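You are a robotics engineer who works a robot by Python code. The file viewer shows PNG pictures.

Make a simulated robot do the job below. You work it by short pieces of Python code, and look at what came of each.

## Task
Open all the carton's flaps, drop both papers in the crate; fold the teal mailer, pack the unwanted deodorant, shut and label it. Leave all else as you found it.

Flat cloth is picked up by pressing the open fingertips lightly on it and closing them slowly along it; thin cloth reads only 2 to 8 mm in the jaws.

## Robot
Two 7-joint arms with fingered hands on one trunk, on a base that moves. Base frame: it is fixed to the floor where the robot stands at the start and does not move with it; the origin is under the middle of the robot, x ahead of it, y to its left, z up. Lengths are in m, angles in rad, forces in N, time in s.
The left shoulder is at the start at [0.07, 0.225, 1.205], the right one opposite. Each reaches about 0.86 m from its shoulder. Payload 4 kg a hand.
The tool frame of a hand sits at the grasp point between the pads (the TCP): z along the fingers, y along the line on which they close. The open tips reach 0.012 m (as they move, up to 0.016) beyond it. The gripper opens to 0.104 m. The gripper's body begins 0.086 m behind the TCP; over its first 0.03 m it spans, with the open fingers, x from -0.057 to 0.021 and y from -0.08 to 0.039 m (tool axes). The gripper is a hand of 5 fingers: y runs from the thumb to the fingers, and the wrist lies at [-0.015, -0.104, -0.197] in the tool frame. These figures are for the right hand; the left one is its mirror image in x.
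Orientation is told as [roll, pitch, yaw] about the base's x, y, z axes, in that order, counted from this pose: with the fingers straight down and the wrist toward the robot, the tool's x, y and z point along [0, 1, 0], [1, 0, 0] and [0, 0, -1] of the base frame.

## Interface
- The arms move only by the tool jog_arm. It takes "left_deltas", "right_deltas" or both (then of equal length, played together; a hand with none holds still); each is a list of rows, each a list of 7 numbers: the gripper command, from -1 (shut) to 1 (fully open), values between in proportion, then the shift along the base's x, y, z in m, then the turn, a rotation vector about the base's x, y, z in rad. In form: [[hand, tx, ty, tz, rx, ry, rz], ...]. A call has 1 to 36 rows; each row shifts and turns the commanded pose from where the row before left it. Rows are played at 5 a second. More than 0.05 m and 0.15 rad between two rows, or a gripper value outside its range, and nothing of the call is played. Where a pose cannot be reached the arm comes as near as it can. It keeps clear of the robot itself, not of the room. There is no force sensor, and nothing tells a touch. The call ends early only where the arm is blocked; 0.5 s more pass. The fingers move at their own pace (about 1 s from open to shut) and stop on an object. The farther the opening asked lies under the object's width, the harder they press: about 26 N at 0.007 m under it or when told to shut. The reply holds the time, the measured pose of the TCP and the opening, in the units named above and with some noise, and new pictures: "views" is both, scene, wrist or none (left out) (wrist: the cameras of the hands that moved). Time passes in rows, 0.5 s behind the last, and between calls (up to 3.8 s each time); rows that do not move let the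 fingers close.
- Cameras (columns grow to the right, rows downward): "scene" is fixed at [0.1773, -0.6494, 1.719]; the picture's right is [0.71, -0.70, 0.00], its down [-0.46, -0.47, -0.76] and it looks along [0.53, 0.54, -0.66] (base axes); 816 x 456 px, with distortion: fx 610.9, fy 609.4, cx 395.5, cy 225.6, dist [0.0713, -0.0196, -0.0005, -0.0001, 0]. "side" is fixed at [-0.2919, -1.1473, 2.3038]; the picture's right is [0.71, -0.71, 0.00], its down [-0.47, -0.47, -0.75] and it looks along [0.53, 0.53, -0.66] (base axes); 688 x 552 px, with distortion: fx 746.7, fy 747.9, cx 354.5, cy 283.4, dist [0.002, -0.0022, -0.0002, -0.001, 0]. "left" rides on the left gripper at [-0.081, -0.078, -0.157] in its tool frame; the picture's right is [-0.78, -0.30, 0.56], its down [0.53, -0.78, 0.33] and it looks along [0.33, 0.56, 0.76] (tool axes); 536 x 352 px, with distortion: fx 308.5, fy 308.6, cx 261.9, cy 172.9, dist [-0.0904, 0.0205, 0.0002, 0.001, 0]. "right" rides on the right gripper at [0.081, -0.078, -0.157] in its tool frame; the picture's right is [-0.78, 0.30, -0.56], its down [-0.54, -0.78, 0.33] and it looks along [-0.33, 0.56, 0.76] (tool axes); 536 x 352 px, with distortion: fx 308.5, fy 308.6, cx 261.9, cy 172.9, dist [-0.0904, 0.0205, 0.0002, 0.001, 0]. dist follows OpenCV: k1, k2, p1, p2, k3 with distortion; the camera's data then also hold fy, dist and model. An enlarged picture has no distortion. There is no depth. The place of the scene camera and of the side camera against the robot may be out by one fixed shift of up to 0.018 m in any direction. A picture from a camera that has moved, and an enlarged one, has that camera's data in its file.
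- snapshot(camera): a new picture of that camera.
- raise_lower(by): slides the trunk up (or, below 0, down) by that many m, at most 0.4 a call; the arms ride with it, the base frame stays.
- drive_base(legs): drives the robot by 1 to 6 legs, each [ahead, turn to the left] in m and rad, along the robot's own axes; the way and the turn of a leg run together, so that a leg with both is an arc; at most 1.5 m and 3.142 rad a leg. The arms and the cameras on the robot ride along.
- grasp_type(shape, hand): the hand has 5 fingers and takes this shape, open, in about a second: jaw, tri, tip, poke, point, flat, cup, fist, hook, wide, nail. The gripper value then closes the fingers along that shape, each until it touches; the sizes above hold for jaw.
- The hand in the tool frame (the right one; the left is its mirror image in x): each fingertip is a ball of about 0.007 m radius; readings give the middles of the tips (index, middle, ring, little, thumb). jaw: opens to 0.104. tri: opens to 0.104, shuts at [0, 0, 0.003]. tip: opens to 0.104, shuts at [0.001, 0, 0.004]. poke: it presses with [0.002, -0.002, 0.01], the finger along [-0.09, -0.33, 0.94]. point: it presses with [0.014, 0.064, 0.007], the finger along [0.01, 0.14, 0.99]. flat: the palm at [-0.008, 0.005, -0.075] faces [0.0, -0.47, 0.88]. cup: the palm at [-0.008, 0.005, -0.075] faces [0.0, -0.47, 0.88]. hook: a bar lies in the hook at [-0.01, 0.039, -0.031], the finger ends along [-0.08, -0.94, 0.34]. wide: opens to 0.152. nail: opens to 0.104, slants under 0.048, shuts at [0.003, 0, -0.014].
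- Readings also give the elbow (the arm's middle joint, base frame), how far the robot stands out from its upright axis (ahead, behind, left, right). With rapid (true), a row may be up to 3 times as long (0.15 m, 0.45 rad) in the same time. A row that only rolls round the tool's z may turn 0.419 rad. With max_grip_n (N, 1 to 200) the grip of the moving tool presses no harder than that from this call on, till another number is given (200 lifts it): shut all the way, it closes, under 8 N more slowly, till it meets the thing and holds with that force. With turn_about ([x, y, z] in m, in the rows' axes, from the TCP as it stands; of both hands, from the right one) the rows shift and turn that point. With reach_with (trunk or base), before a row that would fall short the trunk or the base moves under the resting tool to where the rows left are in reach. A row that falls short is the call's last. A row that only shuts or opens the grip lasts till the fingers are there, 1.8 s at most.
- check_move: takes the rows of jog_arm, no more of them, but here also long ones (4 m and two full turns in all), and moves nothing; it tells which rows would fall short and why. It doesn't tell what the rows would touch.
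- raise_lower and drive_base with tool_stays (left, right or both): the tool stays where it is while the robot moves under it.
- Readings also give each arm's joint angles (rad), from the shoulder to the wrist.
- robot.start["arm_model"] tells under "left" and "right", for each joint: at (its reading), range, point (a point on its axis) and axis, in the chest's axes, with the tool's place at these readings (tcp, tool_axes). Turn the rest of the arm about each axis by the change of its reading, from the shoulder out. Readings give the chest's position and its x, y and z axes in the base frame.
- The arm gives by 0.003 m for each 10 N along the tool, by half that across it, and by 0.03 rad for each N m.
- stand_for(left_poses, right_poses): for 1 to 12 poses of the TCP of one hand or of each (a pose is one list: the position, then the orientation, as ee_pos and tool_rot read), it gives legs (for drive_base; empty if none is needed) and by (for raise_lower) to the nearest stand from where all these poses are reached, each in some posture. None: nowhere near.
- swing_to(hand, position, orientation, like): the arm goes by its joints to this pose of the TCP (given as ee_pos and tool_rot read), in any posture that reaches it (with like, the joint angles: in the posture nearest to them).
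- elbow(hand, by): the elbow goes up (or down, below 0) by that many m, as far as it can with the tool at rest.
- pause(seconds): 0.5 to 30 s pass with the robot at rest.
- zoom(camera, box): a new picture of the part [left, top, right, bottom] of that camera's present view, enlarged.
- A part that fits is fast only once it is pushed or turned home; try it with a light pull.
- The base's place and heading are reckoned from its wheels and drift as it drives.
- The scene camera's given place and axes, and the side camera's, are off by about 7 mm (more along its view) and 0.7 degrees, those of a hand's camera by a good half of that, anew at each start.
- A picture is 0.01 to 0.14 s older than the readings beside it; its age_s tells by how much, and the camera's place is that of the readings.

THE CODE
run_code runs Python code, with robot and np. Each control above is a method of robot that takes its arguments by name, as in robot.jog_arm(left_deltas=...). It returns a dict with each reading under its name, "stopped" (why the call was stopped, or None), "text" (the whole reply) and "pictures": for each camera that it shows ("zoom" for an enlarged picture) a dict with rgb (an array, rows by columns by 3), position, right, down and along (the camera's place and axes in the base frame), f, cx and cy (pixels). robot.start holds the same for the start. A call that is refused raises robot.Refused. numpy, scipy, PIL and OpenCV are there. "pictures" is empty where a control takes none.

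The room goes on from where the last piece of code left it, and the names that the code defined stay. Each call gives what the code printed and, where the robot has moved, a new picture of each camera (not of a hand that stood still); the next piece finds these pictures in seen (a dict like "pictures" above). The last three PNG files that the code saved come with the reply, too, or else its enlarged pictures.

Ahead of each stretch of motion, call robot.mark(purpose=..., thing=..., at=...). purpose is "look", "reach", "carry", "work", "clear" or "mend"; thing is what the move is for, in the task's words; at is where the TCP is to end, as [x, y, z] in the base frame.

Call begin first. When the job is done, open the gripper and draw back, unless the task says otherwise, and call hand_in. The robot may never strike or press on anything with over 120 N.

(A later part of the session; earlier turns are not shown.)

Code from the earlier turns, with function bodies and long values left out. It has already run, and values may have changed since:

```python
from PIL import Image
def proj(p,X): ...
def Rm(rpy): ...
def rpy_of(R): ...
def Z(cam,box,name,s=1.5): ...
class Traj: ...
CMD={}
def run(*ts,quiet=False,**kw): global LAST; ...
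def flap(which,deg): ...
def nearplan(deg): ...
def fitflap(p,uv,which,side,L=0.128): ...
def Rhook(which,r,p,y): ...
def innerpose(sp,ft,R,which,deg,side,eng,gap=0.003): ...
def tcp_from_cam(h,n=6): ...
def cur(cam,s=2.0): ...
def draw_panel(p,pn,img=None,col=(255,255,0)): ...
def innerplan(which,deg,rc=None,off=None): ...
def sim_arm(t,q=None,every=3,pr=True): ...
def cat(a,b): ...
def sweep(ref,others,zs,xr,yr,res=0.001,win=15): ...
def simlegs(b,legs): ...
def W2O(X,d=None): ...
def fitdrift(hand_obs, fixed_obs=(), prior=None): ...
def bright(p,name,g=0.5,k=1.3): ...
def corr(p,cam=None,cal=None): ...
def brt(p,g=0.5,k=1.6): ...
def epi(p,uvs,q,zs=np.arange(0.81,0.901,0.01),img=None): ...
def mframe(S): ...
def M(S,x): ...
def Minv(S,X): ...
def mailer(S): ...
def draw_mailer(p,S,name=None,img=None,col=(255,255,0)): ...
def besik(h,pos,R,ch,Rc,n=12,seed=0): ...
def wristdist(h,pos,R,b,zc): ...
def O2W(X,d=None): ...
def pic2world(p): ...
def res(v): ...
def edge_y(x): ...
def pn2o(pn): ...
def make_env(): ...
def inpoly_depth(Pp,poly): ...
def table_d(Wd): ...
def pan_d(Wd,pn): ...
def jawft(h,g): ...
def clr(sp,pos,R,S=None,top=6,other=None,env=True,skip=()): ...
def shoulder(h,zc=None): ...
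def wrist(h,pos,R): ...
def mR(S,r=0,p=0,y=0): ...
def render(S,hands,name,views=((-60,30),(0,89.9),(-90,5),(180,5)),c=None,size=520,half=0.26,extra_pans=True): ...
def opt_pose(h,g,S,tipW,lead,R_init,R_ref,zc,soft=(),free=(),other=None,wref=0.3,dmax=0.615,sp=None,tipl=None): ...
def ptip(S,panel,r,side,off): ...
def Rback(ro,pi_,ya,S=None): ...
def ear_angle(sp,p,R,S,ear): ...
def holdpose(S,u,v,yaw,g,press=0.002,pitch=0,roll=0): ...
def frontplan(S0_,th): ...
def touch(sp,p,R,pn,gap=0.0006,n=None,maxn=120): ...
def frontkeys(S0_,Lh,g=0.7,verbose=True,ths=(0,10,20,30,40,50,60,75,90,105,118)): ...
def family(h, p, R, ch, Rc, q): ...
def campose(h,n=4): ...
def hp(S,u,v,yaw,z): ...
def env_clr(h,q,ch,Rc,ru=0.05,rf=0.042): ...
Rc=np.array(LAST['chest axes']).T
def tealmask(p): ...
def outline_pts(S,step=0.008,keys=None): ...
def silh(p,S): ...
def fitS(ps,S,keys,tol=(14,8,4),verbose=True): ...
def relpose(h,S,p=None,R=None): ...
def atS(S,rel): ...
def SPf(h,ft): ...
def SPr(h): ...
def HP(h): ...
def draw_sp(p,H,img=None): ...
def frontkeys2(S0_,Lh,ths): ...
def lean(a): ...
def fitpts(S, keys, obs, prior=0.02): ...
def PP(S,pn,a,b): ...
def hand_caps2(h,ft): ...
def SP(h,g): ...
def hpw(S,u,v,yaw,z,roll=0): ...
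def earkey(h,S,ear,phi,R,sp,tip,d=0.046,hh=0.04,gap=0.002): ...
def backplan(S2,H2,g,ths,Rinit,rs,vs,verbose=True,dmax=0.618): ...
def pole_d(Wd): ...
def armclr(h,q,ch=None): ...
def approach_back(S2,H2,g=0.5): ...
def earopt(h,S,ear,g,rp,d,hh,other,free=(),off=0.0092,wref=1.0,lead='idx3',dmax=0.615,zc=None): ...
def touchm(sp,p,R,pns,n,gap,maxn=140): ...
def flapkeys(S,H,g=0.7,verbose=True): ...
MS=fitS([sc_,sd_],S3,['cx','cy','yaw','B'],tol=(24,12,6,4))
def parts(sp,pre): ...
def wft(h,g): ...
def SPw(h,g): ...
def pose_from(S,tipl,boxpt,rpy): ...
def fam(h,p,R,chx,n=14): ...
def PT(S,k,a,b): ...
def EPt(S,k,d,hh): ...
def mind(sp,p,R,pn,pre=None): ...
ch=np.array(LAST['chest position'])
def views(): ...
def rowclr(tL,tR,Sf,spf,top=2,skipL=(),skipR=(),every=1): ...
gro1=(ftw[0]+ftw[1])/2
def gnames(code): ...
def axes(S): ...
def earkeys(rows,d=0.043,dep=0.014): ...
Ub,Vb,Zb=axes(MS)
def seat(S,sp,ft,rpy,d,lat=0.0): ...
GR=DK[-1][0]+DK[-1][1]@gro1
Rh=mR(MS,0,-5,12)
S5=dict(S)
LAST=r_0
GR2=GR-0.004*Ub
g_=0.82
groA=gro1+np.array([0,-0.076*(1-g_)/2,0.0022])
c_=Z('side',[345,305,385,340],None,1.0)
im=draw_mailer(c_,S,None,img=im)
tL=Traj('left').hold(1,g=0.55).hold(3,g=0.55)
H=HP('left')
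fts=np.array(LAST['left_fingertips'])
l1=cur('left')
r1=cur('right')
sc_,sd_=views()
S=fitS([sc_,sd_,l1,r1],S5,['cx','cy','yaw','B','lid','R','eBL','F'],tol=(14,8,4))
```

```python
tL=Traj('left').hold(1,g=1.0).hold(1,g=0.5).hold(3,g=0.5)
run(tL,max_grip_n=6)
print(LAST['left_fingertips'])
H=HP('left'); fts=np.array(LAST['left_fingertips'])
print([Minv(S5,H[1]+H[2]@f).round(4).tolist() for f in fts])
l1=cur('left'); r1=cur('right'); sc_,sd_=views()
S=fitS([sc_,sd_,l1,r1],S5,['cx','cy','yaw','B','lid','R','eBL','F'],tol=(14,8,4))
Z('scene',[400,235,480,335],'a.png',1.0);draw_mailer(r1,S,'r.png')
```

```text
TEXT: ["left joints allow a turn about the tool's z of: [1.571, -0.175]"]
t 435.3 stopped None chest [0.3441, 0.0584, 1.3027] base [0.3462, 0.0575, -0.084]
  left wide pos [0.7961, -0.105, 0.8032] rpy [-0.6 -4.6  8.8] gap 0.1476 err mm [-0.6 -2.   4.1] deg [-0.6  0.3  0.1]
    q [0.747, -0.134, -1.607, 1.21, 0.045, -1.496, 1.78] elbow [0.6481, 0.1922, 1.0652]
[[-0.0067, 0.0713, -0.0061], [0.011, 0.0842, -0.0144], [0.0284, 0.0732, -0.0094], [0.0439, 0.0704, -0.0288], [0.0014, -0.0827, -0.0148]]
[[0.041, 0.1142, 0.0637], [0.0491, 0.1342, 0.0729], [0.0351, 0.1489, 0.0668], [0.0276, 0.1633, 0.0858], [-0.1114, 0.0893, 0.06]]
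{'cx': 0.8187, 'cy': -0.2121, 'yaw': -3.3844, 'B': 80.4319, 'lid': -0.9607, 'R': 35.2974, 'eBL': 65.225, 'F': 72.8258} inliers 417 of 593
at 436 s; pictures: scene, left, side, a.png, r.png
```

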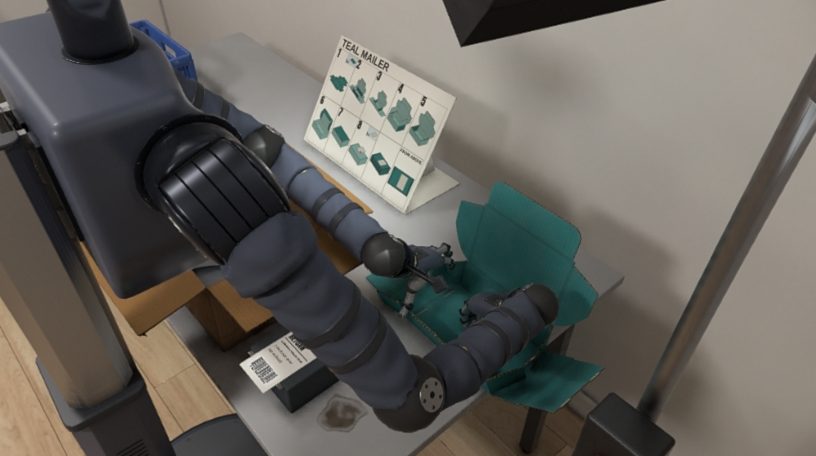

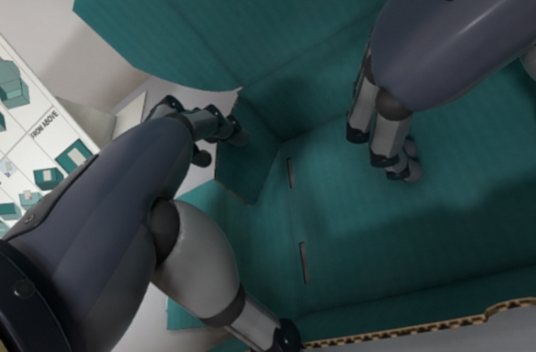

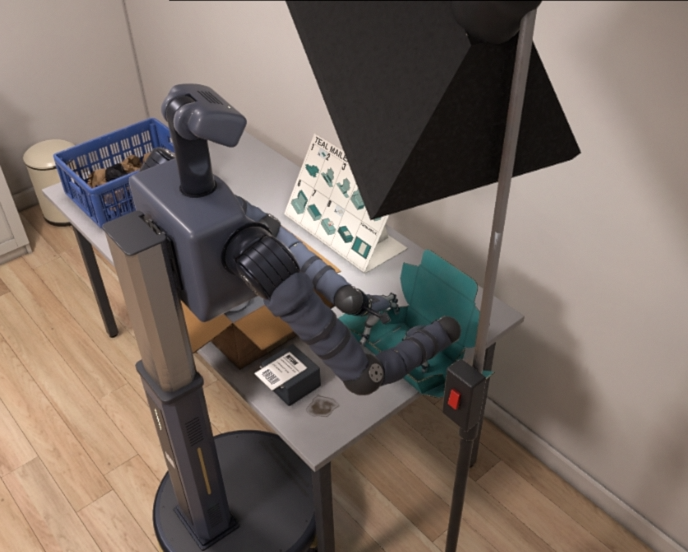

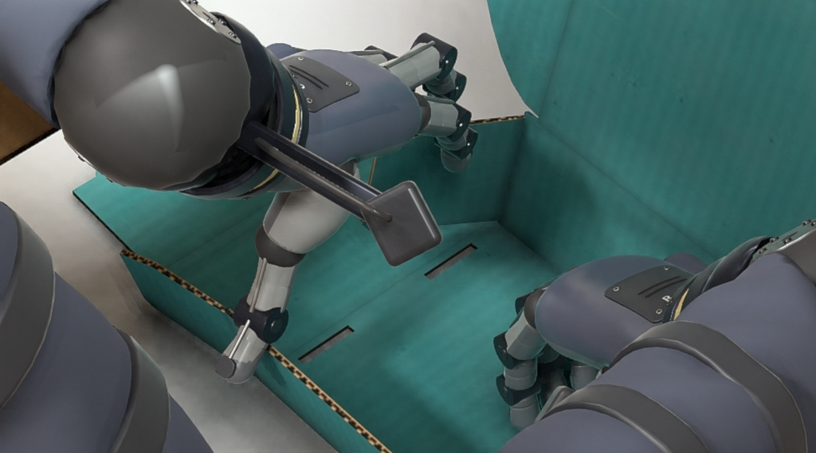

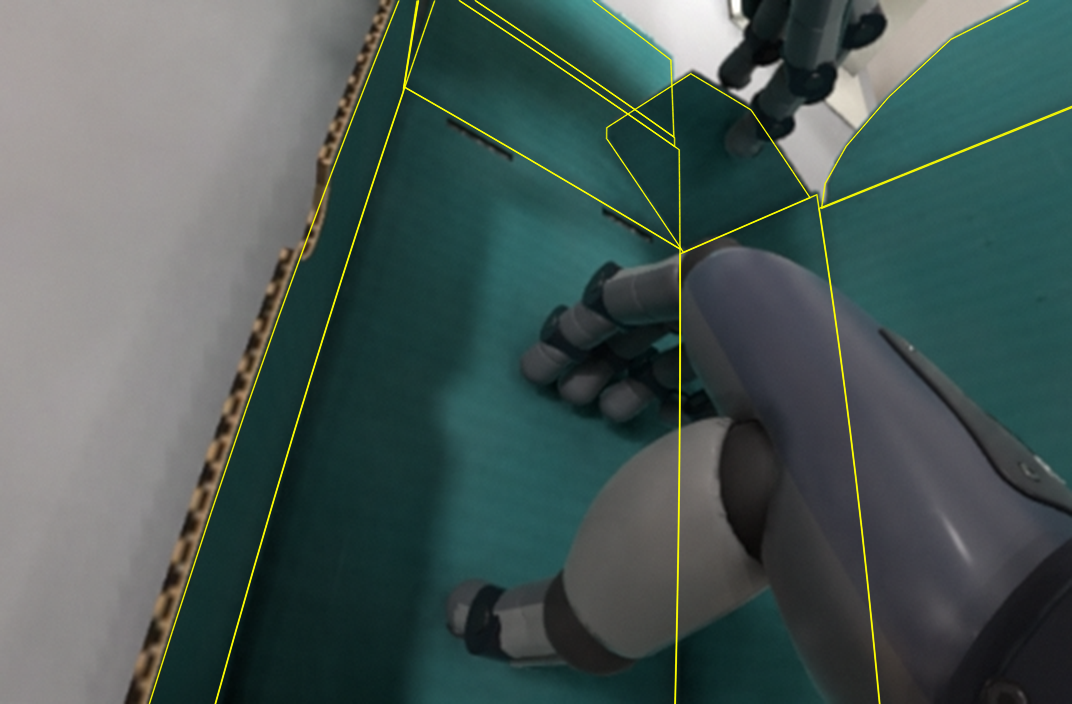

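```python
MS.update(S); Ub,Vb,Zb=axes(MS)
spL=SPr('left'); ftL=np.array(LAST['left_fingertips']); pvl=ftL[1]
PV=CMD['left'][0]+CMD['left'][1]@pvl
dz_meas=np.array(LAST['left_ee_pos'])-CMD['left'][0]
rows_=[(-5,13,0.003),(-6,14.5,0.006),(-8,16,0.006),(-10.5,17,0.004),(-13,18,0.001),(-15.5,18.5,-0.003),(-17,19,-0.006),(-17.5,19,-0.007)]
def wallang(sp,p,R,key='F'):
    S=dict(MS)
    for a in np.arange(100,50,-0.5):
        S[key]=a
        if mind(sp,p,R,mailer(S)[key],'th')<=0.0: return a
tL=Traj('left')
print('now',wallang(spL,*HP('left')[1:]))
for pit,yaw,du in rows_:
    R=mR(MS,0,pit,yaw); p=PV+du*Ub-R@pvl; tL.add(p,R,0.5)
    pm=p+dz_meas
    print(pit,yaw,'F',wallang(spL,pm,R),Minv(MS,pm+R@ftL[4]).round(3),clr(spL,pm,R,MS,top=3,skip=('F','eBL'),other=HP('right')))
sim_arm(tL,every=7)
r=fam('left',p,R,ch,10)
for q,e in (r[0],r[-1]): print(q.round(2),e.round(3),env_clr('left',q,ch,Rc))
```

```text
now 67.0
-5 13 F 71.0 [-0.107  0.087  0.059] 20.9 eFL th3- | 24.7 eFL th2- | 25.8 wL midN+
-6 14.5 F 77.0 [-0.103  0.083  0.057] 23.0 wL midN+ | 23.2 eFL th3- | 24.3 B idxN+
-8 16 F 82.5 [-0.101  0.079  0.051] 22.9 wL midN+ | 23.3 B idxN+ | 24.9 wL mid3+
-10.5 17 F 84.5 [-0.101  0.076  0.044] 24.4 B idxN+ | 24.6 wL midN+ | 26.8 wL mid3+
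-13 18 F 85.5 [-0.101  0.074  0.036] 26.4 B idxN+ | 26.4 other cam+ | 27.2 wL midN+
-15.5 18.5 F 85.0 [-0.103  0.073  0.029] 23.2 table th3+ | 23.7 other cam+ | 25.3 table thN+
-17 19 F 86.0 [-0.104  0.073  0.025] 19.0 table th3+ | 20.9 table thN+ | 22.6 other cam+
-17.5 19 F 86.0 [-0.105  0.073  0.024] 17.6 table th3+ | 19.4 table thN+ | 23.0 other cam+
left 0 [ 0.797 -0.103  0.799] [ 0.74 -0.14 -1.62  1.19  0.04 -1.48  1.78] 0.0001 [0.645 0.193 1.064]
left 7 [ 0.8   -0.11   0.782] [ 0.68 -0.29 -1.71  0.93 -0.14 -1.54  1.98] 0.0 [0.615 0.147 1.059]
left 8 [ 0.8   -0.11   0.782] [ 0.67 -0.29 -1.72  0.92 -0.15 -1.54  1.98] 0.0 [0.614 0.146 1.059]
[ 0.26 -0.38 -0.99  0.94 -0.96 -1.32  1.61] [0.509 0.132 1.014] (33, 'cartR')
[ 0.48 -0.29 -1.38  0.94 -0.53 -1.48  1.79] [0.57  0.15  1.028] (39, 'cartR')
at 436 s; pictures: none, as the robot has not moved
```

```python
tL=Traj('left')
for pit,yaw,du in rows_[:7]:
    R=mR(MS,0,pit,yaw); tL.add(PV+du*Ub-R@pvl,R,0.5)
robot.mark(purpose='work',thing='front wall of the mailer',at=[float(x) for x in tL.p[-1]])
run(tL)
print(LAST['left_fingertips'])
H=HP('left'); fts=np.array(LAST['left_fingertips'])
print([Minv(MS,H[1]+H[2]@f).round(4).tolist() for f in fts])
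l1=cur('left'); r1=cur('right'); sc_,sd_=views()
S=dict(MS); S.update(F=85,B=85)
S=fitS([sc_,sd_,l1,r1],S,['cx','cy','yaw','B','lid','R','eBL','F'],tol=(14,8,4))
Z('scene',[380,235,480,345],'a.png',1.0);draw_mailer(r1,S,'r.png'); Z('side',[380,330,480,420],'c.png',1.0)
```

```text
TEXT: ["left hand out of reach, approached as far as the arm can: row 5 (row 5: the arm would meet the robot's body; short by 0.003 m and 0.035 rad)", "left joints allow a turn about the tool's z of: [1.745, 0.0]"]
t 437.3 stopped None chest [0.3402, 0.0609, 1.3023] base [0.3461, 0.0575, -0.084]
  left wide pos [0.8031, -0.1106, 0.8054] rpy [-0.6 -8.1 13. ] gap 0.1454 err mm [ 2.9 -0.2 23. ] deg [-2.8  8.4 -2.7]
    q [0.735, -0.202, -1.607, 1.108, -0.01, -1.522, 1.84] elbow [0.6395, 0.1731, 1.064]
[[-0.0067, 0.0713, -0.0061], [0.0113, 0.0826, -0.0135], [0.0281, 0.0738, -0.009], [0.0439, 0.0704, -0.0288], [0.0084, -0.0824, -0.0134]]
[[0.0472, 0.1137, 0.0703], [0.0518, 0.1339, 0.079], [0.0394, 0.1477, 0.0731], [0.029, 0.1613, 0.0921], [-0.104, 0.085, 0.0556]]
{'cx': 0.8189, 'cy': -0.212, 'yaw': -3.3736, 'B': 69.8499, 'lid': -1.1397, 'R': 33.5994, 'eBL': 68.9357, 'F': 101.5153} inliers 363 of 586
at 437 s; pictures: scene, left, side, a.png, r.png, c.png
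```

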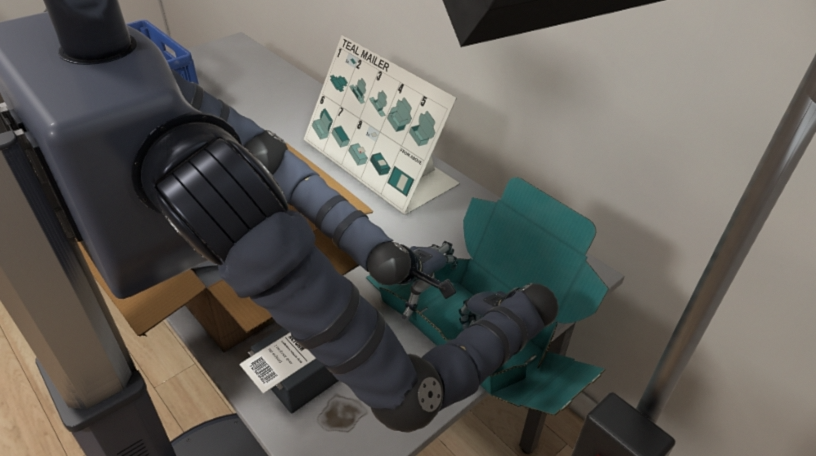

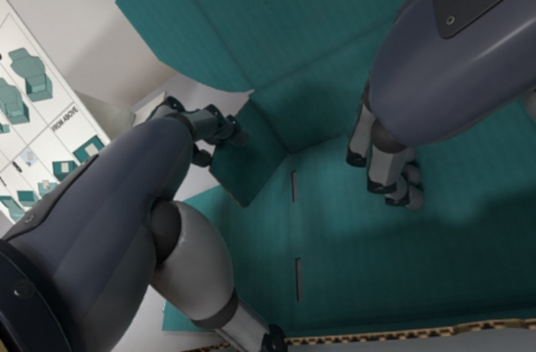

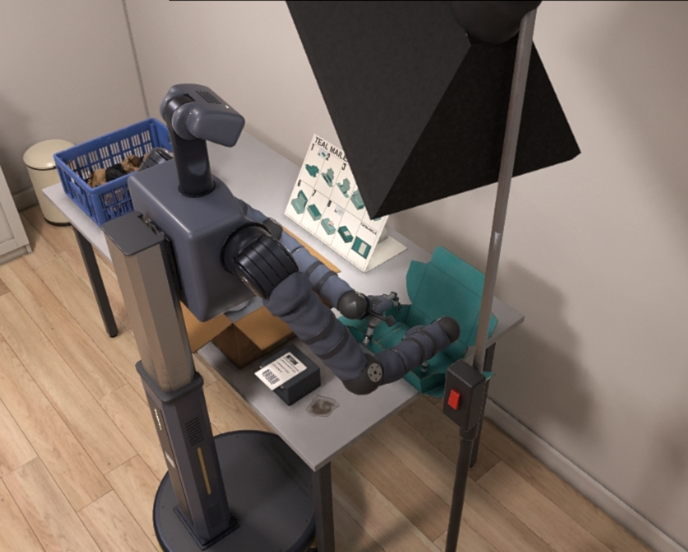

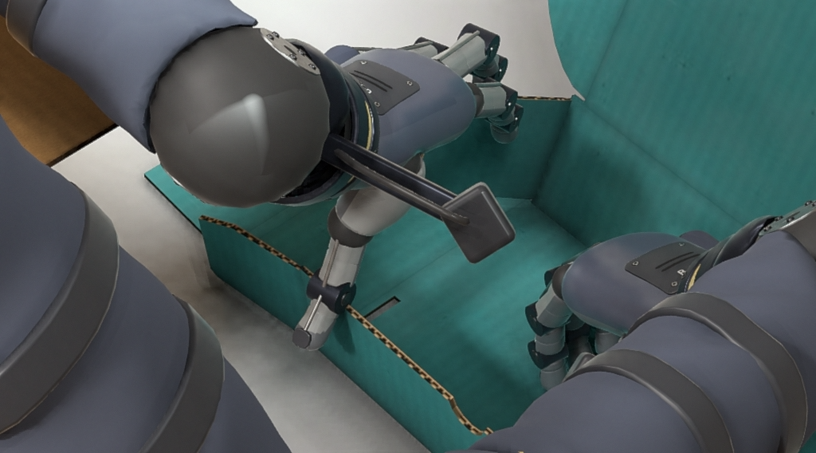

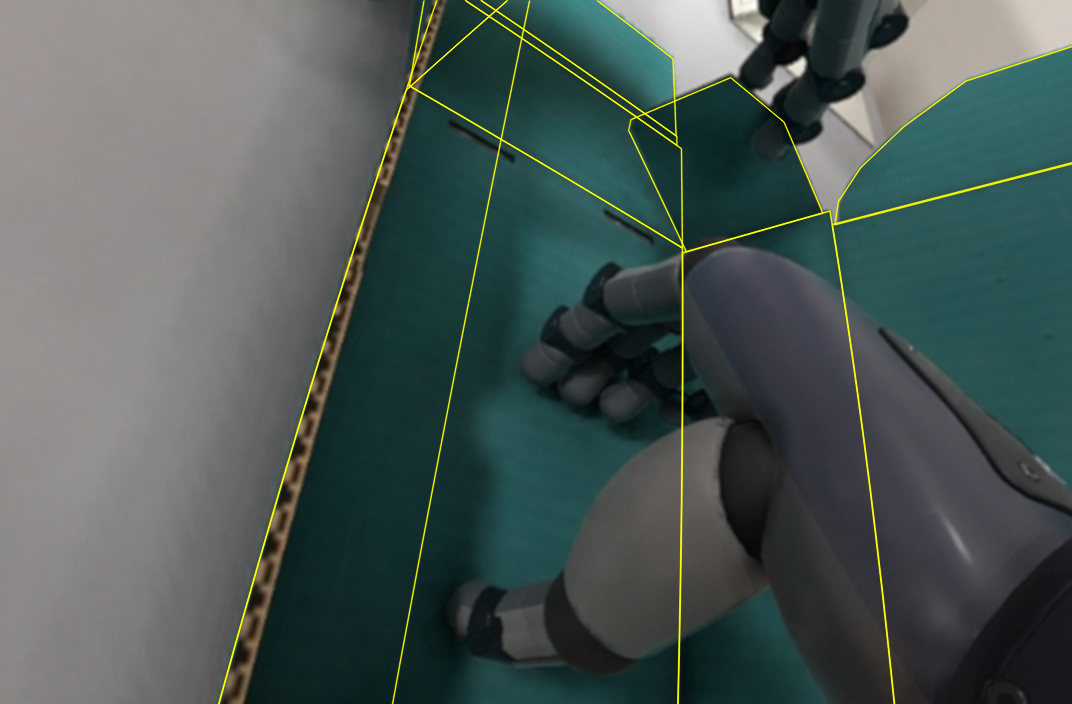

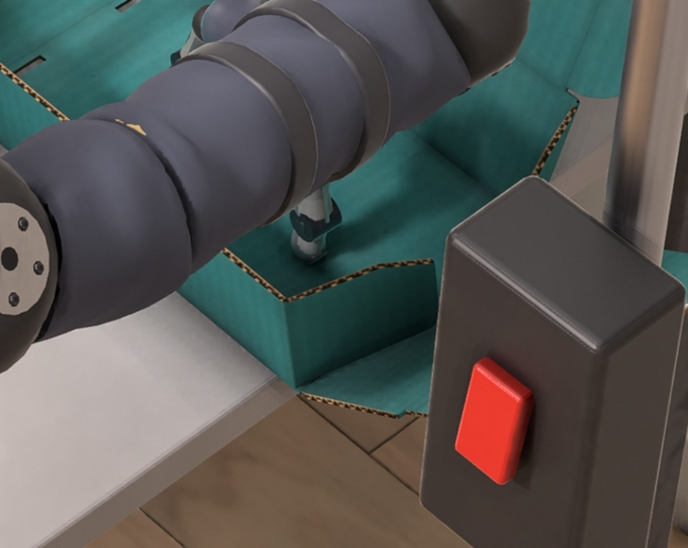

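```python
print(LAST['text'])
print([ (tL.p[i].round(4).tolist(),np.degrees(rpy_of(tL.R[i])).round(1).tolist()) for i in range(len(tL.p))])
c=robot.check_move(left_deltas=[[0.5,0,0,0.003,0,0,0]])
print(c['text'])
```

```text
time_s: 437.3
left_ee_pos: [0.8031, -0.1106, 0.8054]
left_tool_rot: [-0.011, -0.142, 0.227]
left_finger_gap: 0.1454
left_shape: wide
left_fingertips: [[-0.0067, 0.0713, -0.0061], [0.0113, 0.0826, -0.0135], [0.0281, 0.0738, -0.009], [0.0439, 0.0704, -0.0288], [0.0084, -0.0824, -0.0134]]
left_joint angles: [0.735, -0.202, -1.607, 1.108, -0.01, -1.522, 1.84]
left_elbow: [0.6395, 0.1731, 1.064]
left hand out of reach, approached as far as the arm can: row 5 (row 5: the arm would meet the robot's body; short by 0.003 m and 0.035 rad)
right_ee_pos: [0.8091, -0.2313, 0.7634]
right_tool_rot: [-0.006, -0.005, 1.294]
right_finger_gap: 0.0644
right_shape: jaw
right_fingertips: [[0.0061, 0.0373, 0.0041], [-0.0115, 0.0393, 0.0029], [-0.0277, 0.0405, -0.0001], [-0.0432, 0.0427, -0.013], [-0.0009, -0.043, 0.003]]
right_joint angles: [0.347, 0.546, -0.443, 1.189, 1.306, -1.196, -1.428]
right_elbow: [0.4961, -0.3464, 1.0411]
left joints allow a turn about the tool's z of: [1.745, 0.0]
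trunk travel left (down, up): [-0.796, 0.144]
robot x, y, heading: [0.3461, 0.0575, -0.084]
stands out: [0.556, 0.27, 0.308, 0.463]
chest position: [0.3402, 0.0609, 1.3023]
chest axes: [[0.9965, -0.084, 0.0039], [0.084, 0.9965, -0.0017], [-0.0037, 0.002, 1.0]]
[([0.7967, -0.103, 0.7991], [0.0, -5.0, 8.7]), ([0.8001, -0.1045, 0.7991], [0.0, -5.0, 9.6]), ([0.8041, -0.1066, 0.7977], [0.0, -6.0, 11.1]), ([0.8057, -0.1085, 0.7948], [0.0, -8.0, 12.6]), ([0.8054, -0.1094, 0.7913], [0.0, -10.5, 13.6]), ([0.8042, -0.1102, 0.7878], [-0.0, -13.0, 14.6]), ([0.802, -0.1102, 0.7844], [0.0, -15.5, 15.1]), ([0.8002, -0.1104, 0.7824], [0.0, -17.0, 15.6])]
every row is in reach
left fingertips at the last pose, as now bent (base frame): [[0.875, -0.098, 0.814], [0.879, -0.08, 0.823], [0.869, -0.065, 0.816], [0.857, -0.051, 0.836], [0.724, -0.121, 0.793]]
at 437 s; pictures: scene, side
```

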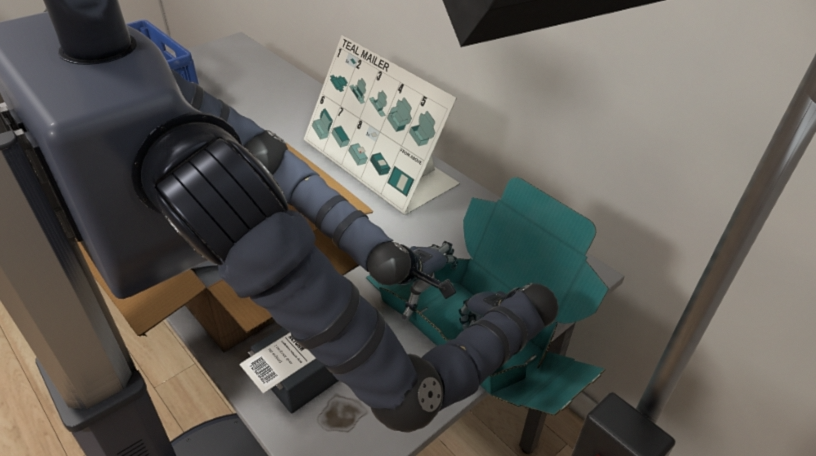

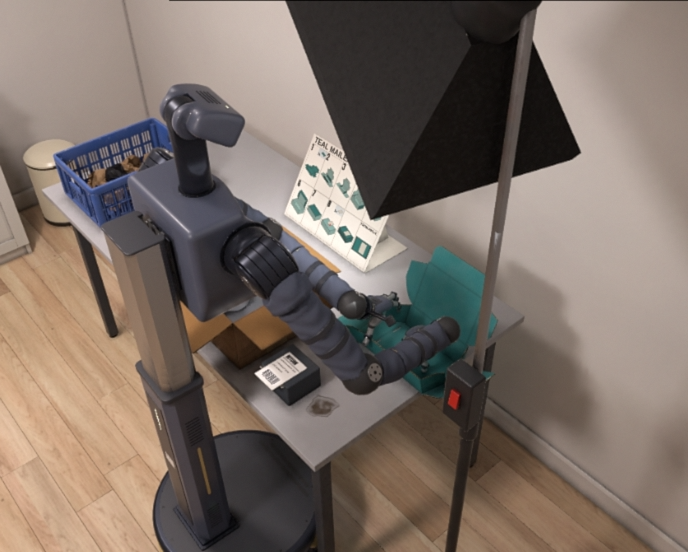

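```python
def aim_from_check(h,tipsW,dz):
    A=np.array(LAST[h+'_fingertips']); Bw=np.array(tipsW)-[0,0,dz]
    ca,cb=A.mean(0),Bw.mean(0); U,_,Vt=np.linalg.svd((Bw-cb).T@(A-ca)); D=np.diag([1,1,np.linalg.det(U@Vt)]); R=U@D@Vt
    return cb-R@ca,R
pc,Rcm=aim_from_check('left',[[0.875,-0.098,0.814],[0.879,-0.08,0.823],[0.869,-0.065,0.816],[0.857,-0.051,0.836],[0.724,-0.121,0.793]],0.003)
print(pc,np.degrees(rpy_of(Rcm)))
S=dict(MS); S.update(F=83,B=70,eBL=69,R=33.6,eFR=80,eBR=78)
a_=Z('scene',[380,235,480,345],None,1.0); c_=Z('side',[380,330,480,420],None,1.0); d_=Z('scene',[470,290,620,420],None,1.2)
draw_mailer(a_,S,'a.png'); draw_mailer(c_,S,'c.png'); draw_mailer(d_,S,'b.png')
H=HP('left'); print([Minv(MS,H[1]+H[2]@f).round(4).tolist() for f in np.array(LAST['left_fingertips'])])
```

```text
[ 0.8063 -0.1092  0.7917] [ -0.3553 -10.5285  14.0453]
[[0.0472, 0.1137, 0.0703], [0.0518, 0.1339, 0.079], [0.0394, 0.1477, 0.0731], [0.029, 0.1613, 0.0921], [-0.104, 0.085, 0.0556]]
at 437 s; pictures: a.png, c.png, b.png
```

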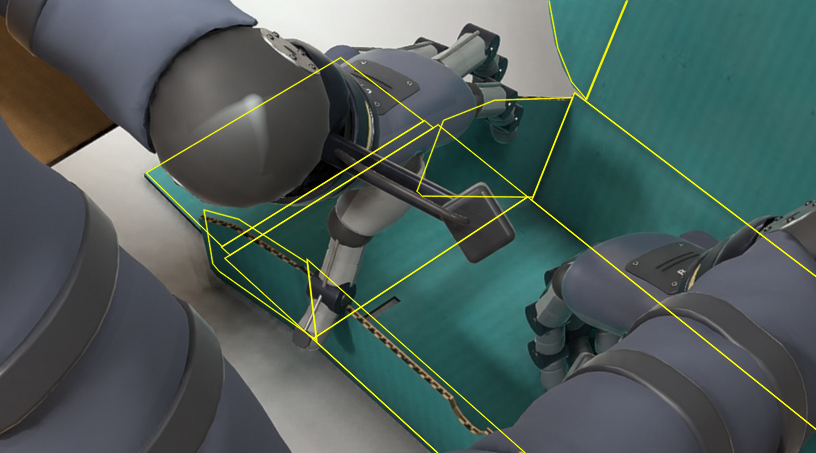

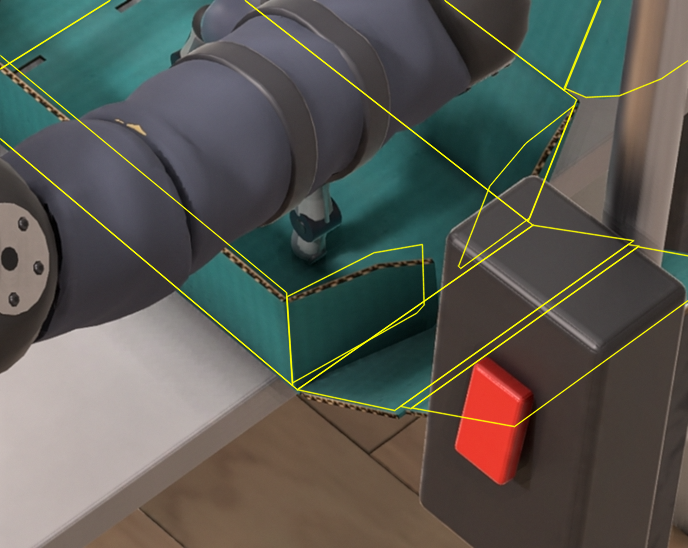

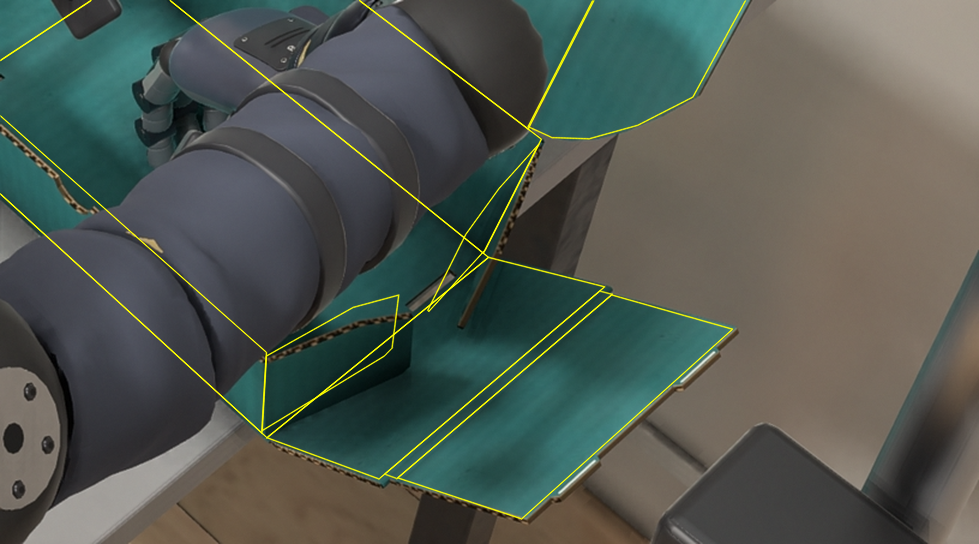

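```python
print(LAST['time_s'])
from scipy.optimize import least_squares
def fitp(S,keys,obs):
    def res(x):
        T=dict(S); T.update(zip(keys,x)); out=[]
        for pic,uv,k,a,b in obs:
            P=EPt(T,k,a,b) if k[0] in 'ew' else PT(T,k,a,b)
            out+=list(np.array(proj(pic,P)).ravel()[:2]-uv)
        return out
    r=least_squares(res,[S[k] for k in keys]); T=dict(S); T.update(zip(keys,r.x))
    print(dict(zip(keys,r.x.round(3))),np.round(r.fun,1)); return T
S=fitp(S,['F','eFR','eBR'],[(d_,(267,358),'F',0.068,-0.1125),(d_,(410,316),'eFR',0.07,0.049),(d_,(409,365),'eFR',0.07,0.005),(c_,(286,300),'F',0.068,-0.1125),(c_,(432,262),'eFR',0.07,0.049),(d_,(461,327),'eBR',0.07,0.005),(d_,(491,266),'eBR',0.07,0.049)])
print(mailer(S)['F'][2])
draw_mailer(d_,S,'b.png')
```

```text
437.3
{'F': np.float64(157.253), 'eFR': np.float64(96.802), 'eBR': np.float64(65.26)} [-249.4 -337.4  -64.8   72.  -128.7   93.4 -228.3 -300.3  -42.8   97.2   -1.3    1.1    7.5  -13.9]
[-0.059  -0.9983  0.    ]
at 437 s; pictures: b.png
```

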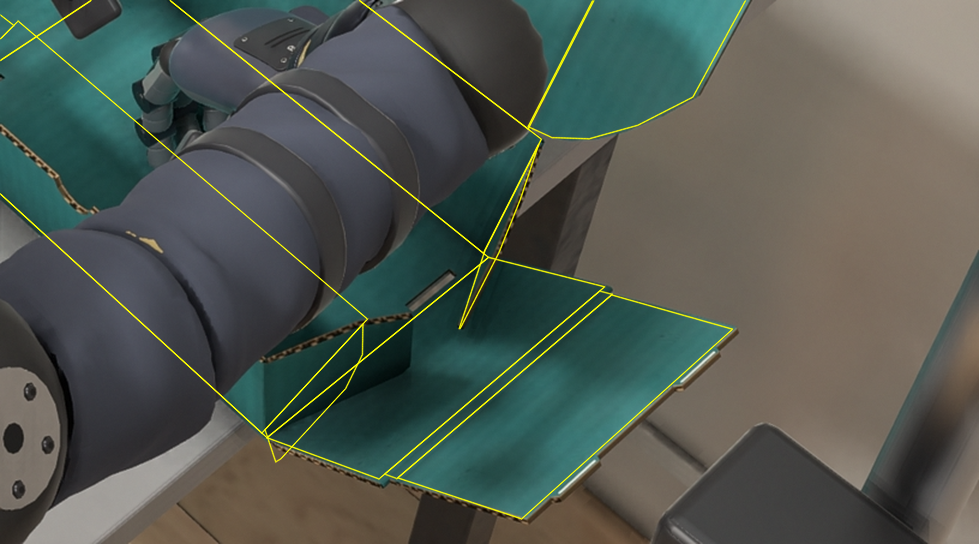

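```python
S.update(F=82,eFR=70,eBR=66)
S=fitp(S,['F','eFR','eBR'],[(d_,(267,358),'F',0.068,0.1125),(d_,(410,316),'eFR',0.07,0.049),(d_,(409,365),'eFR',0.07,0.005),(c_,(286,300),'F',0.068,0.1125),(c_,(432,262),'eFR',0.07,0.049),(d_,(461,327),'eBR',0.07,0.005),(d_,(491,266),'eBR',0.07,0.049)])
MS.update(S)
spL=SPr('left'); HL=(spL,np.array(LAST['left_ee_pos']),Rm(LAST['left_tool_rot']))
for Bb,e,rp in [(70,66,(-15,5,68)),(70,66,(-25,5,75)),(88,87,(-10,5,78)),(88,87,(-15,5,85))]:
    T=dict(MS); T.update(B=Bb,eBR=e)
    R=mR(T,*rp); p=EPt(T,'eBR',0.055,0.038)
    for g in (0.0,-0.93):
        print(Bb,rp,g,Minv(T,p).round(3),clr(SP('right',g),p,R,T,top=5,other=HL))
    r=fam('right',p,R,ch,8)
    print('   wd',round(float(np.linalg.norm(wrist('right',p,R)-shoulder('right'))),3),[ (q.round(2).tolist(),armclr('right',q,ch)) for q,e_ in (r[:1]+r[-1:])])
```

```text
{'F': np.float64(81.129), 'eFR': np.float64(70.531), 'eBR': np.float64(65.26)} [ -4.8  -2.8   1.4  -0.7  -2.4   1.2  -3.7  -4.8   0.7  -0.3  -1.3   1.1   7.5 -13.9]
70 (-15, 5, 68) 0.0 [ 0.04  -0.135  0.053] -1.7 eBR ring3+ | 1.1 eBR ringN+ | 3.1 wR litN+ | 3.3 eBR litN+ | 4.0 B litN+
70 (-15, 5, 68) -0.93 [ 0.04  -0.135  0.053] -7.8 eBR ring2+ | -7.3 eBR mid3+ | -7.0 eBR ring3- | -3.8 eBR th3- | -3.6 eBR th2-
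   wd 0.546 [([0.28, 0.6, -0.18, 1.26, 1.13, -1.13, -1.47], (120, 238)), ([0.56, 0.93, -0.93, 1.26, 1.61, -0.74, -1.38], (67, 238))]
70 (-25, 5, 75) 0.0 [ 0.04  -0.135  0.053] 4.7 R1 thN+ | 4.7 R2 thN+ | 5.4 eBR ring3+ | 7.1 R1 th3+ | 7.1 R2 th3+
70 (-25, 5, 75) -0.93 [ 0.04  -0.135  0.053] -7.9 eBR mid3- | -6.5 eBR ring3- | -2.8 eBR th3- | -2.6 eBR th2- | -1.1 eBR midN-
   wd 0.534 [([0.2, 0.63, -0.17, 1.33, 1.2, -1.02, -1.69], (116, 229)), ([0.49, 0.97, -0.93, 1.33, 1.67, -0.61, -1.61], (63, 229))]
88 (-10, 5, 78) 0.0 [ 0.02  -0.115  0.04 ] 0.9 lid lit2+ | 1.7 B lit2+ | 2.0 B lit3+ | 2.5 lid lit3+ | 2.8 B litN+
88 (-10, 5, 78) -0.93 [ 0.02  -0.115  0.04 ] -5.3 eBR lit3+ | -5.0 eBR ring3+ | -2.7 eBR mid3+ | 0.3 eBR ringN+ | 1.3 eBR th3-
   wd 0.557 [([0.33, 0.6, -0.24, 1.2, 1.2, -1.25, -1.6], (125, 226)), ([0.66, 0.91, -1.1, 1.2, 1.79, -0.83, -1.56], (69, 226))]
88 (-15, 5, 85) 0.0 [ 0.02  -0.115  0.04 ] 4.0 R thN+ | 6.4 R th3+ | 7.7 B lit3+ | 8.3 B litN+ | 8.6 lid lit3+
88 (-15, 5, 85) -0.93 [ 0.02  -0.115  0.04 ] -1.3 eBR ring3+ | -1.0 eBR mid3+ | 0.3 eBR lit3+ | 0.9 eBR idx3+ | 1.5 eBR th3-
   wd 0.554 [([0.3, 0.61, -0.24, 1.22, 1.24, -1.24, -1.76], (121, 225)), ([0.55, 0.89, -0.92, 1.22, 1.71, -0.89, -1.72], (75, 225))]
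at 437 s; pictures: none, as the robot has not moved
```

```python
def two_point_pose(S,a_l,a_w,b_l,b_w,guess):
    def res(x):
        R=mR(S,0,x[3],x[4]); p=x[:3]
        return np.r_[(p+R@a_l-M(S,np.array(a_w))),(p+R@b_l-M(S,np.array(b_w)))*[0.0,1,1]]
    r=least_squares(res,guess,x_scale=[.01,.01,.01,3,3]); return r.x[:3],mR(S,0,r.x[3],r.x[4]),r.x[3:]
th_l=np.array([0.002,-0.0826,-0.014]); mid_l=np.array([0.0113,0.0826,-0.0135])
pL1,RL1,an=two_point_pose(MS,th_l,[-0.1005,0.085,0.0486],mid_l,[0.057,0.130,0.0775],np.r_[pc,-10,13])
print(an,Minv(MS,pL1+RL1@mid_l),pL1-pc)
CMD['left']=[pc.copy(),Rcm.copy(),0.5]
RK=[]
for Bb,e,rp in [(69,65,(-10,5,108)),(79,77,(-15,5,98)),(88.5,86,(-19,5,90))]:
    T=dict(MS); T.update(B=Bb,eBR=e)
    R=mR(T,*rp); p=EPt(T,'eBR',0.055,0.04); RK.append((p,R,T))
    for g in (-0.4,-0.93):
        print(Bb,g,Minv(T,p).round(3),clr(SP('right',g),p,R,T,top=5,other=HL))
    r=fam('right',p,R,ch,8)
    print('   wd',round(float(np.linalg.norm(wrist('right',p,R)-shoulder('right'))),3),[ (q.round(2).tolist(),armclr('right',q,ch)) for q,e_ in (r[:1]+r[-1:])])
tL=Traj('left').to(pL1,RL1,0.5,n=3)
pk,Rk,_=RK[0]
tR=Traj('right').hold(3).via([(M(MS,np.array([-0.003,-0.035,0.08])),mR(MS,-3,2,84),0.1),(M(MS,np.array([0.025,-0.11,0.105])),mR(MS,-9,5,103),-0.3),(pk+0.04*Zb-0.004*Ub,Rk,-0.4),(pk,Rk,-0.4)],v=0.024,smooth=0.02)
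for i in range(3,len(tR.p)): print(i,clr(SP('right',tR.g[i]),tR.p[i],tR.R[i],MS,top=2,other=HL))
sim_arm(tR,every=5)
```

```text
[-10.2485  12.7422] [0.0561 0.1299 0.0775] [ 0.0001 -0.0004  0.0091]
69 -0.4 [ 0.042 -0.136  0.055] 10.9 R thN+ | 11.0 R1 thN+ | 12.3 eBR mid3+ | 13.2 eBR idx3+ | 13.4 R th3+
69 -0.93 [ 0.042 -0.136  0.055] -1.0 eBR mid3+ | -0.1 eBR idx3+ | 0.1 eBR ring3+ | 1.7 eBR th3- | 2.2 eBR th2-
   wd 0.611 [([0.64, 0.57, -0.41, 0.8, 1.27, -1.52, -2.19], (133, 252)), ([0.75, 0.69, -0.83, 0.8, 1.63, -1.37, -2.17], (111, 252))]
79 -0.4 [ 0.029 -0.125  0.049] 11.6 R thN+ | 13.2 eBR mid3+ | 14.0 eBR ring3+ | 14.1 R th3+ | 14.1 eBR idx3+
79 -0.93 [ 0.029 -0.125  0.049] -0.4 eBR mid3+ | 0.4 eBR idx3+ | 0.4 eBR ring3+ | 1.6 eBR th3- | 3.8 eBR th2-
   wd 0.577 [([0.43, 0.62, -0.3, 1.07, 1.3, -1.38, -2.01], (117, 241)), ([0.59, 0.81, -0.8, 1.07, 1.68, -1.14, -1.99], (86, 241))]
88.5 -0.4 [ 0.02  -0.116  0.041] 9.5 R thN+ | 11.9 eFR th2- | 12.0 R th3+ | 12.1 B lit3+ | 12.2 lid lit3+
88.5 -0.93 [ 0.02  -0.116  0.041] -0.1 eBR mid3+ | 0.6 eBR idx3+ | 0.8 eBR ring3+ | 1.6 eBR th3- | 3.4 eBR lit3+
   wd 0.552 [([0.28, 0.63, -0.24, 1.23, 1.28, -1.23, -1.89], (117, 225)), ([0.48, 0.88, -0.8, 1.23, 1.69, -0.92, -1.86], (78, 225))]
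3 -5.5 table midN+ | -5.3 base mid3+
4 4.3 base midN+ | 5.4 base idxN+
5 26.4 base midN+ | 27.2 base idxN+
6 
7 
8 
9 30.3 eBR thN+ | 33.9 eBR th3+
10 24.2 eBR thN+ | 26.1 eBR th3+
11 22.2 eBR th3- | 24.4 eBR thN-
12 16.2 eBR th3- | 20.9 eBR mid3+
13 13.7 eBR mid3+ | 13.7 eBR th3-
14 10.9 R thN+ | 11.0 R1 thN+
right 0 [ 0.81  -0.232  0.758] [ 0.37  0.53 -0.45  1.14  1.3  -1.2  -1.45] 0.0 [ 0.498 -0.339  1.041]
right 5 [ 0.812 -0.239  0.793] [ 0.37  0.59 -0.45  1.26  1.31 -1.26 -1.41] 0.0 [ 0.495 -0.355  1.05 ]
right 10 [ 0.835 -0.315  0.852] [ 0.55  0.69 -0.47  1.16  1.39 -1.49 -1.82] 0.0 [ 0.525 -0.384  1.091]
right 14 [ 0.852 -0.35   0.807] [ 0.69  0.59 -0.53  0.74  1.36 -1.48 -2.21] 0.0 [ 0.568 -0.36   1.1  ]
at 437 s; pictures: none, as the robot has not moved
```

```python
RK=[]
for Bb,e,rp in [(69,65,(-14,8,104)),(79,77,(-17,7,96)),(88.5,86,(-20,6,90))]:
    T=dict(MS); T.update(B=Bb,eBR=e)
    R=mR(T,*rp); p=EPt(T,'eBR',0.055,0.04); RK.append((p,R,T))
    print(round(float(np.linalg.norm(wrist('right',p,R)-shoulder('right'))),3),clr(SP('right',-0.4),p,R,T,top=4,other=HL))
pk,Rk,_=RK[0]
tL=Traj('left').to(pL1,RL1,0.5,n=3)
tR=Traj('right').hold(3).via([(M(MS,np.array([-0.003,-0.035,0.08])),mR(MS,-3,2,84),0.1),(M(MS,np.array([0.025,-0.11,0.105])),mR(MS,-11,7,100),-0.3),(pk+0.04*Zb-0.006*Ub,Rk,-0.4),(pk,Rk,-0.4)],v=0.024,smooth=0.02)
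robot.mark(purpose='mend',thing='back wall of the mailer, by its right ear',at=[float(x) for x in pk])
run(tL,tR)
print(LAST['left_fingertips'])
H=HP('left'); print([Minv(MS,H[1]+H[2]@f).round(4).tolist() for f in np.array(LAST['left_fingertips'])])
l1=cur('left'); r1=cur('right'); sc_,sd_=views()
S=fitS([sc_,sd_,l1],MS,['cx','cy','yaw','B','lid','R'],tol=(10,6,4))
draw_mailer(sc_,S,'a.png');draw_mailer(r1,S,'r.png'); draw_mailer(l1,S,'l.png')
```

```text
0.59 11.1 eBR mid3+ | 11.8 eBR ring3+ | 11.9 R thN+ | 11.9 R1 thN+
0.565 12.3 R thN+ | 12.7 eBR mid3+ | 13.3 eBR ring3+ | 13.8 eBR idx3+
0.548 9.9 R thN+ | 11.5 eFR th2- | 12.4 R th3+ | 12.6 B lit3+
TEXT: ["left joints allow a turn about the tool's z of: [1.745, 0.0]", "right joints allow a turn about the tool's z of: [2.269, -1.571]"]
t 440.6 stopped None chest [0.344, 0.0575, 1.3018] base [0.3462, 0.0575, -0.084]
  left wide pos [0.8043, -0.1117, 0.8066] rpy [ 0.  -9.1  8.9] gap 0.1448 err mm [-2.1 -2.1  5.8] deg [-0.2  1.2 -0.5]
    q [0.716, -0.171, -1.587, 1.161, -0.066, -1.506, 1.77] elbow [0.6379, 0.1824, 1.0563]
  right jaw pos [0.8505, -0.3496, 0.8079] rpy [-13.9   7.8 100.5] gap 0.0309 err mm [-1.9  0.4  1.4] deg [ 0.1  0.2 -0.1]
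    q [0.555, 0.656, -0.469, 0.981, 1.356, -1.386, -2.08] elbow [0.5333, -0.3776, 1.082]
[[-0.0067, 0.0713, -0.0061], [0.011, 0.0813, -0.0122], [0.0268, 0.0735, -0.01], [0.0439, 0.0704, -0.0288], [0.0041, -0.082, -0.0142]]
[[0.049, 0.1076, 0.0725], [0.0539, 0.1267, 0.0801], [0.0434, 0.1406, 0.0767], [0.0339, 0.1561, 0.0948], [-0.1025, 0.0857, 0.0564]]
{'cx': 0.8208, 'cy': -0.2134, 'yaw': -3.4457, 'B': 69.1029, 'lid': -4.54, 'R': 31.2519} inliers 237 of 530
at 441 s; pictures: scene, right, left, side, a.png, r.png, l.png
```

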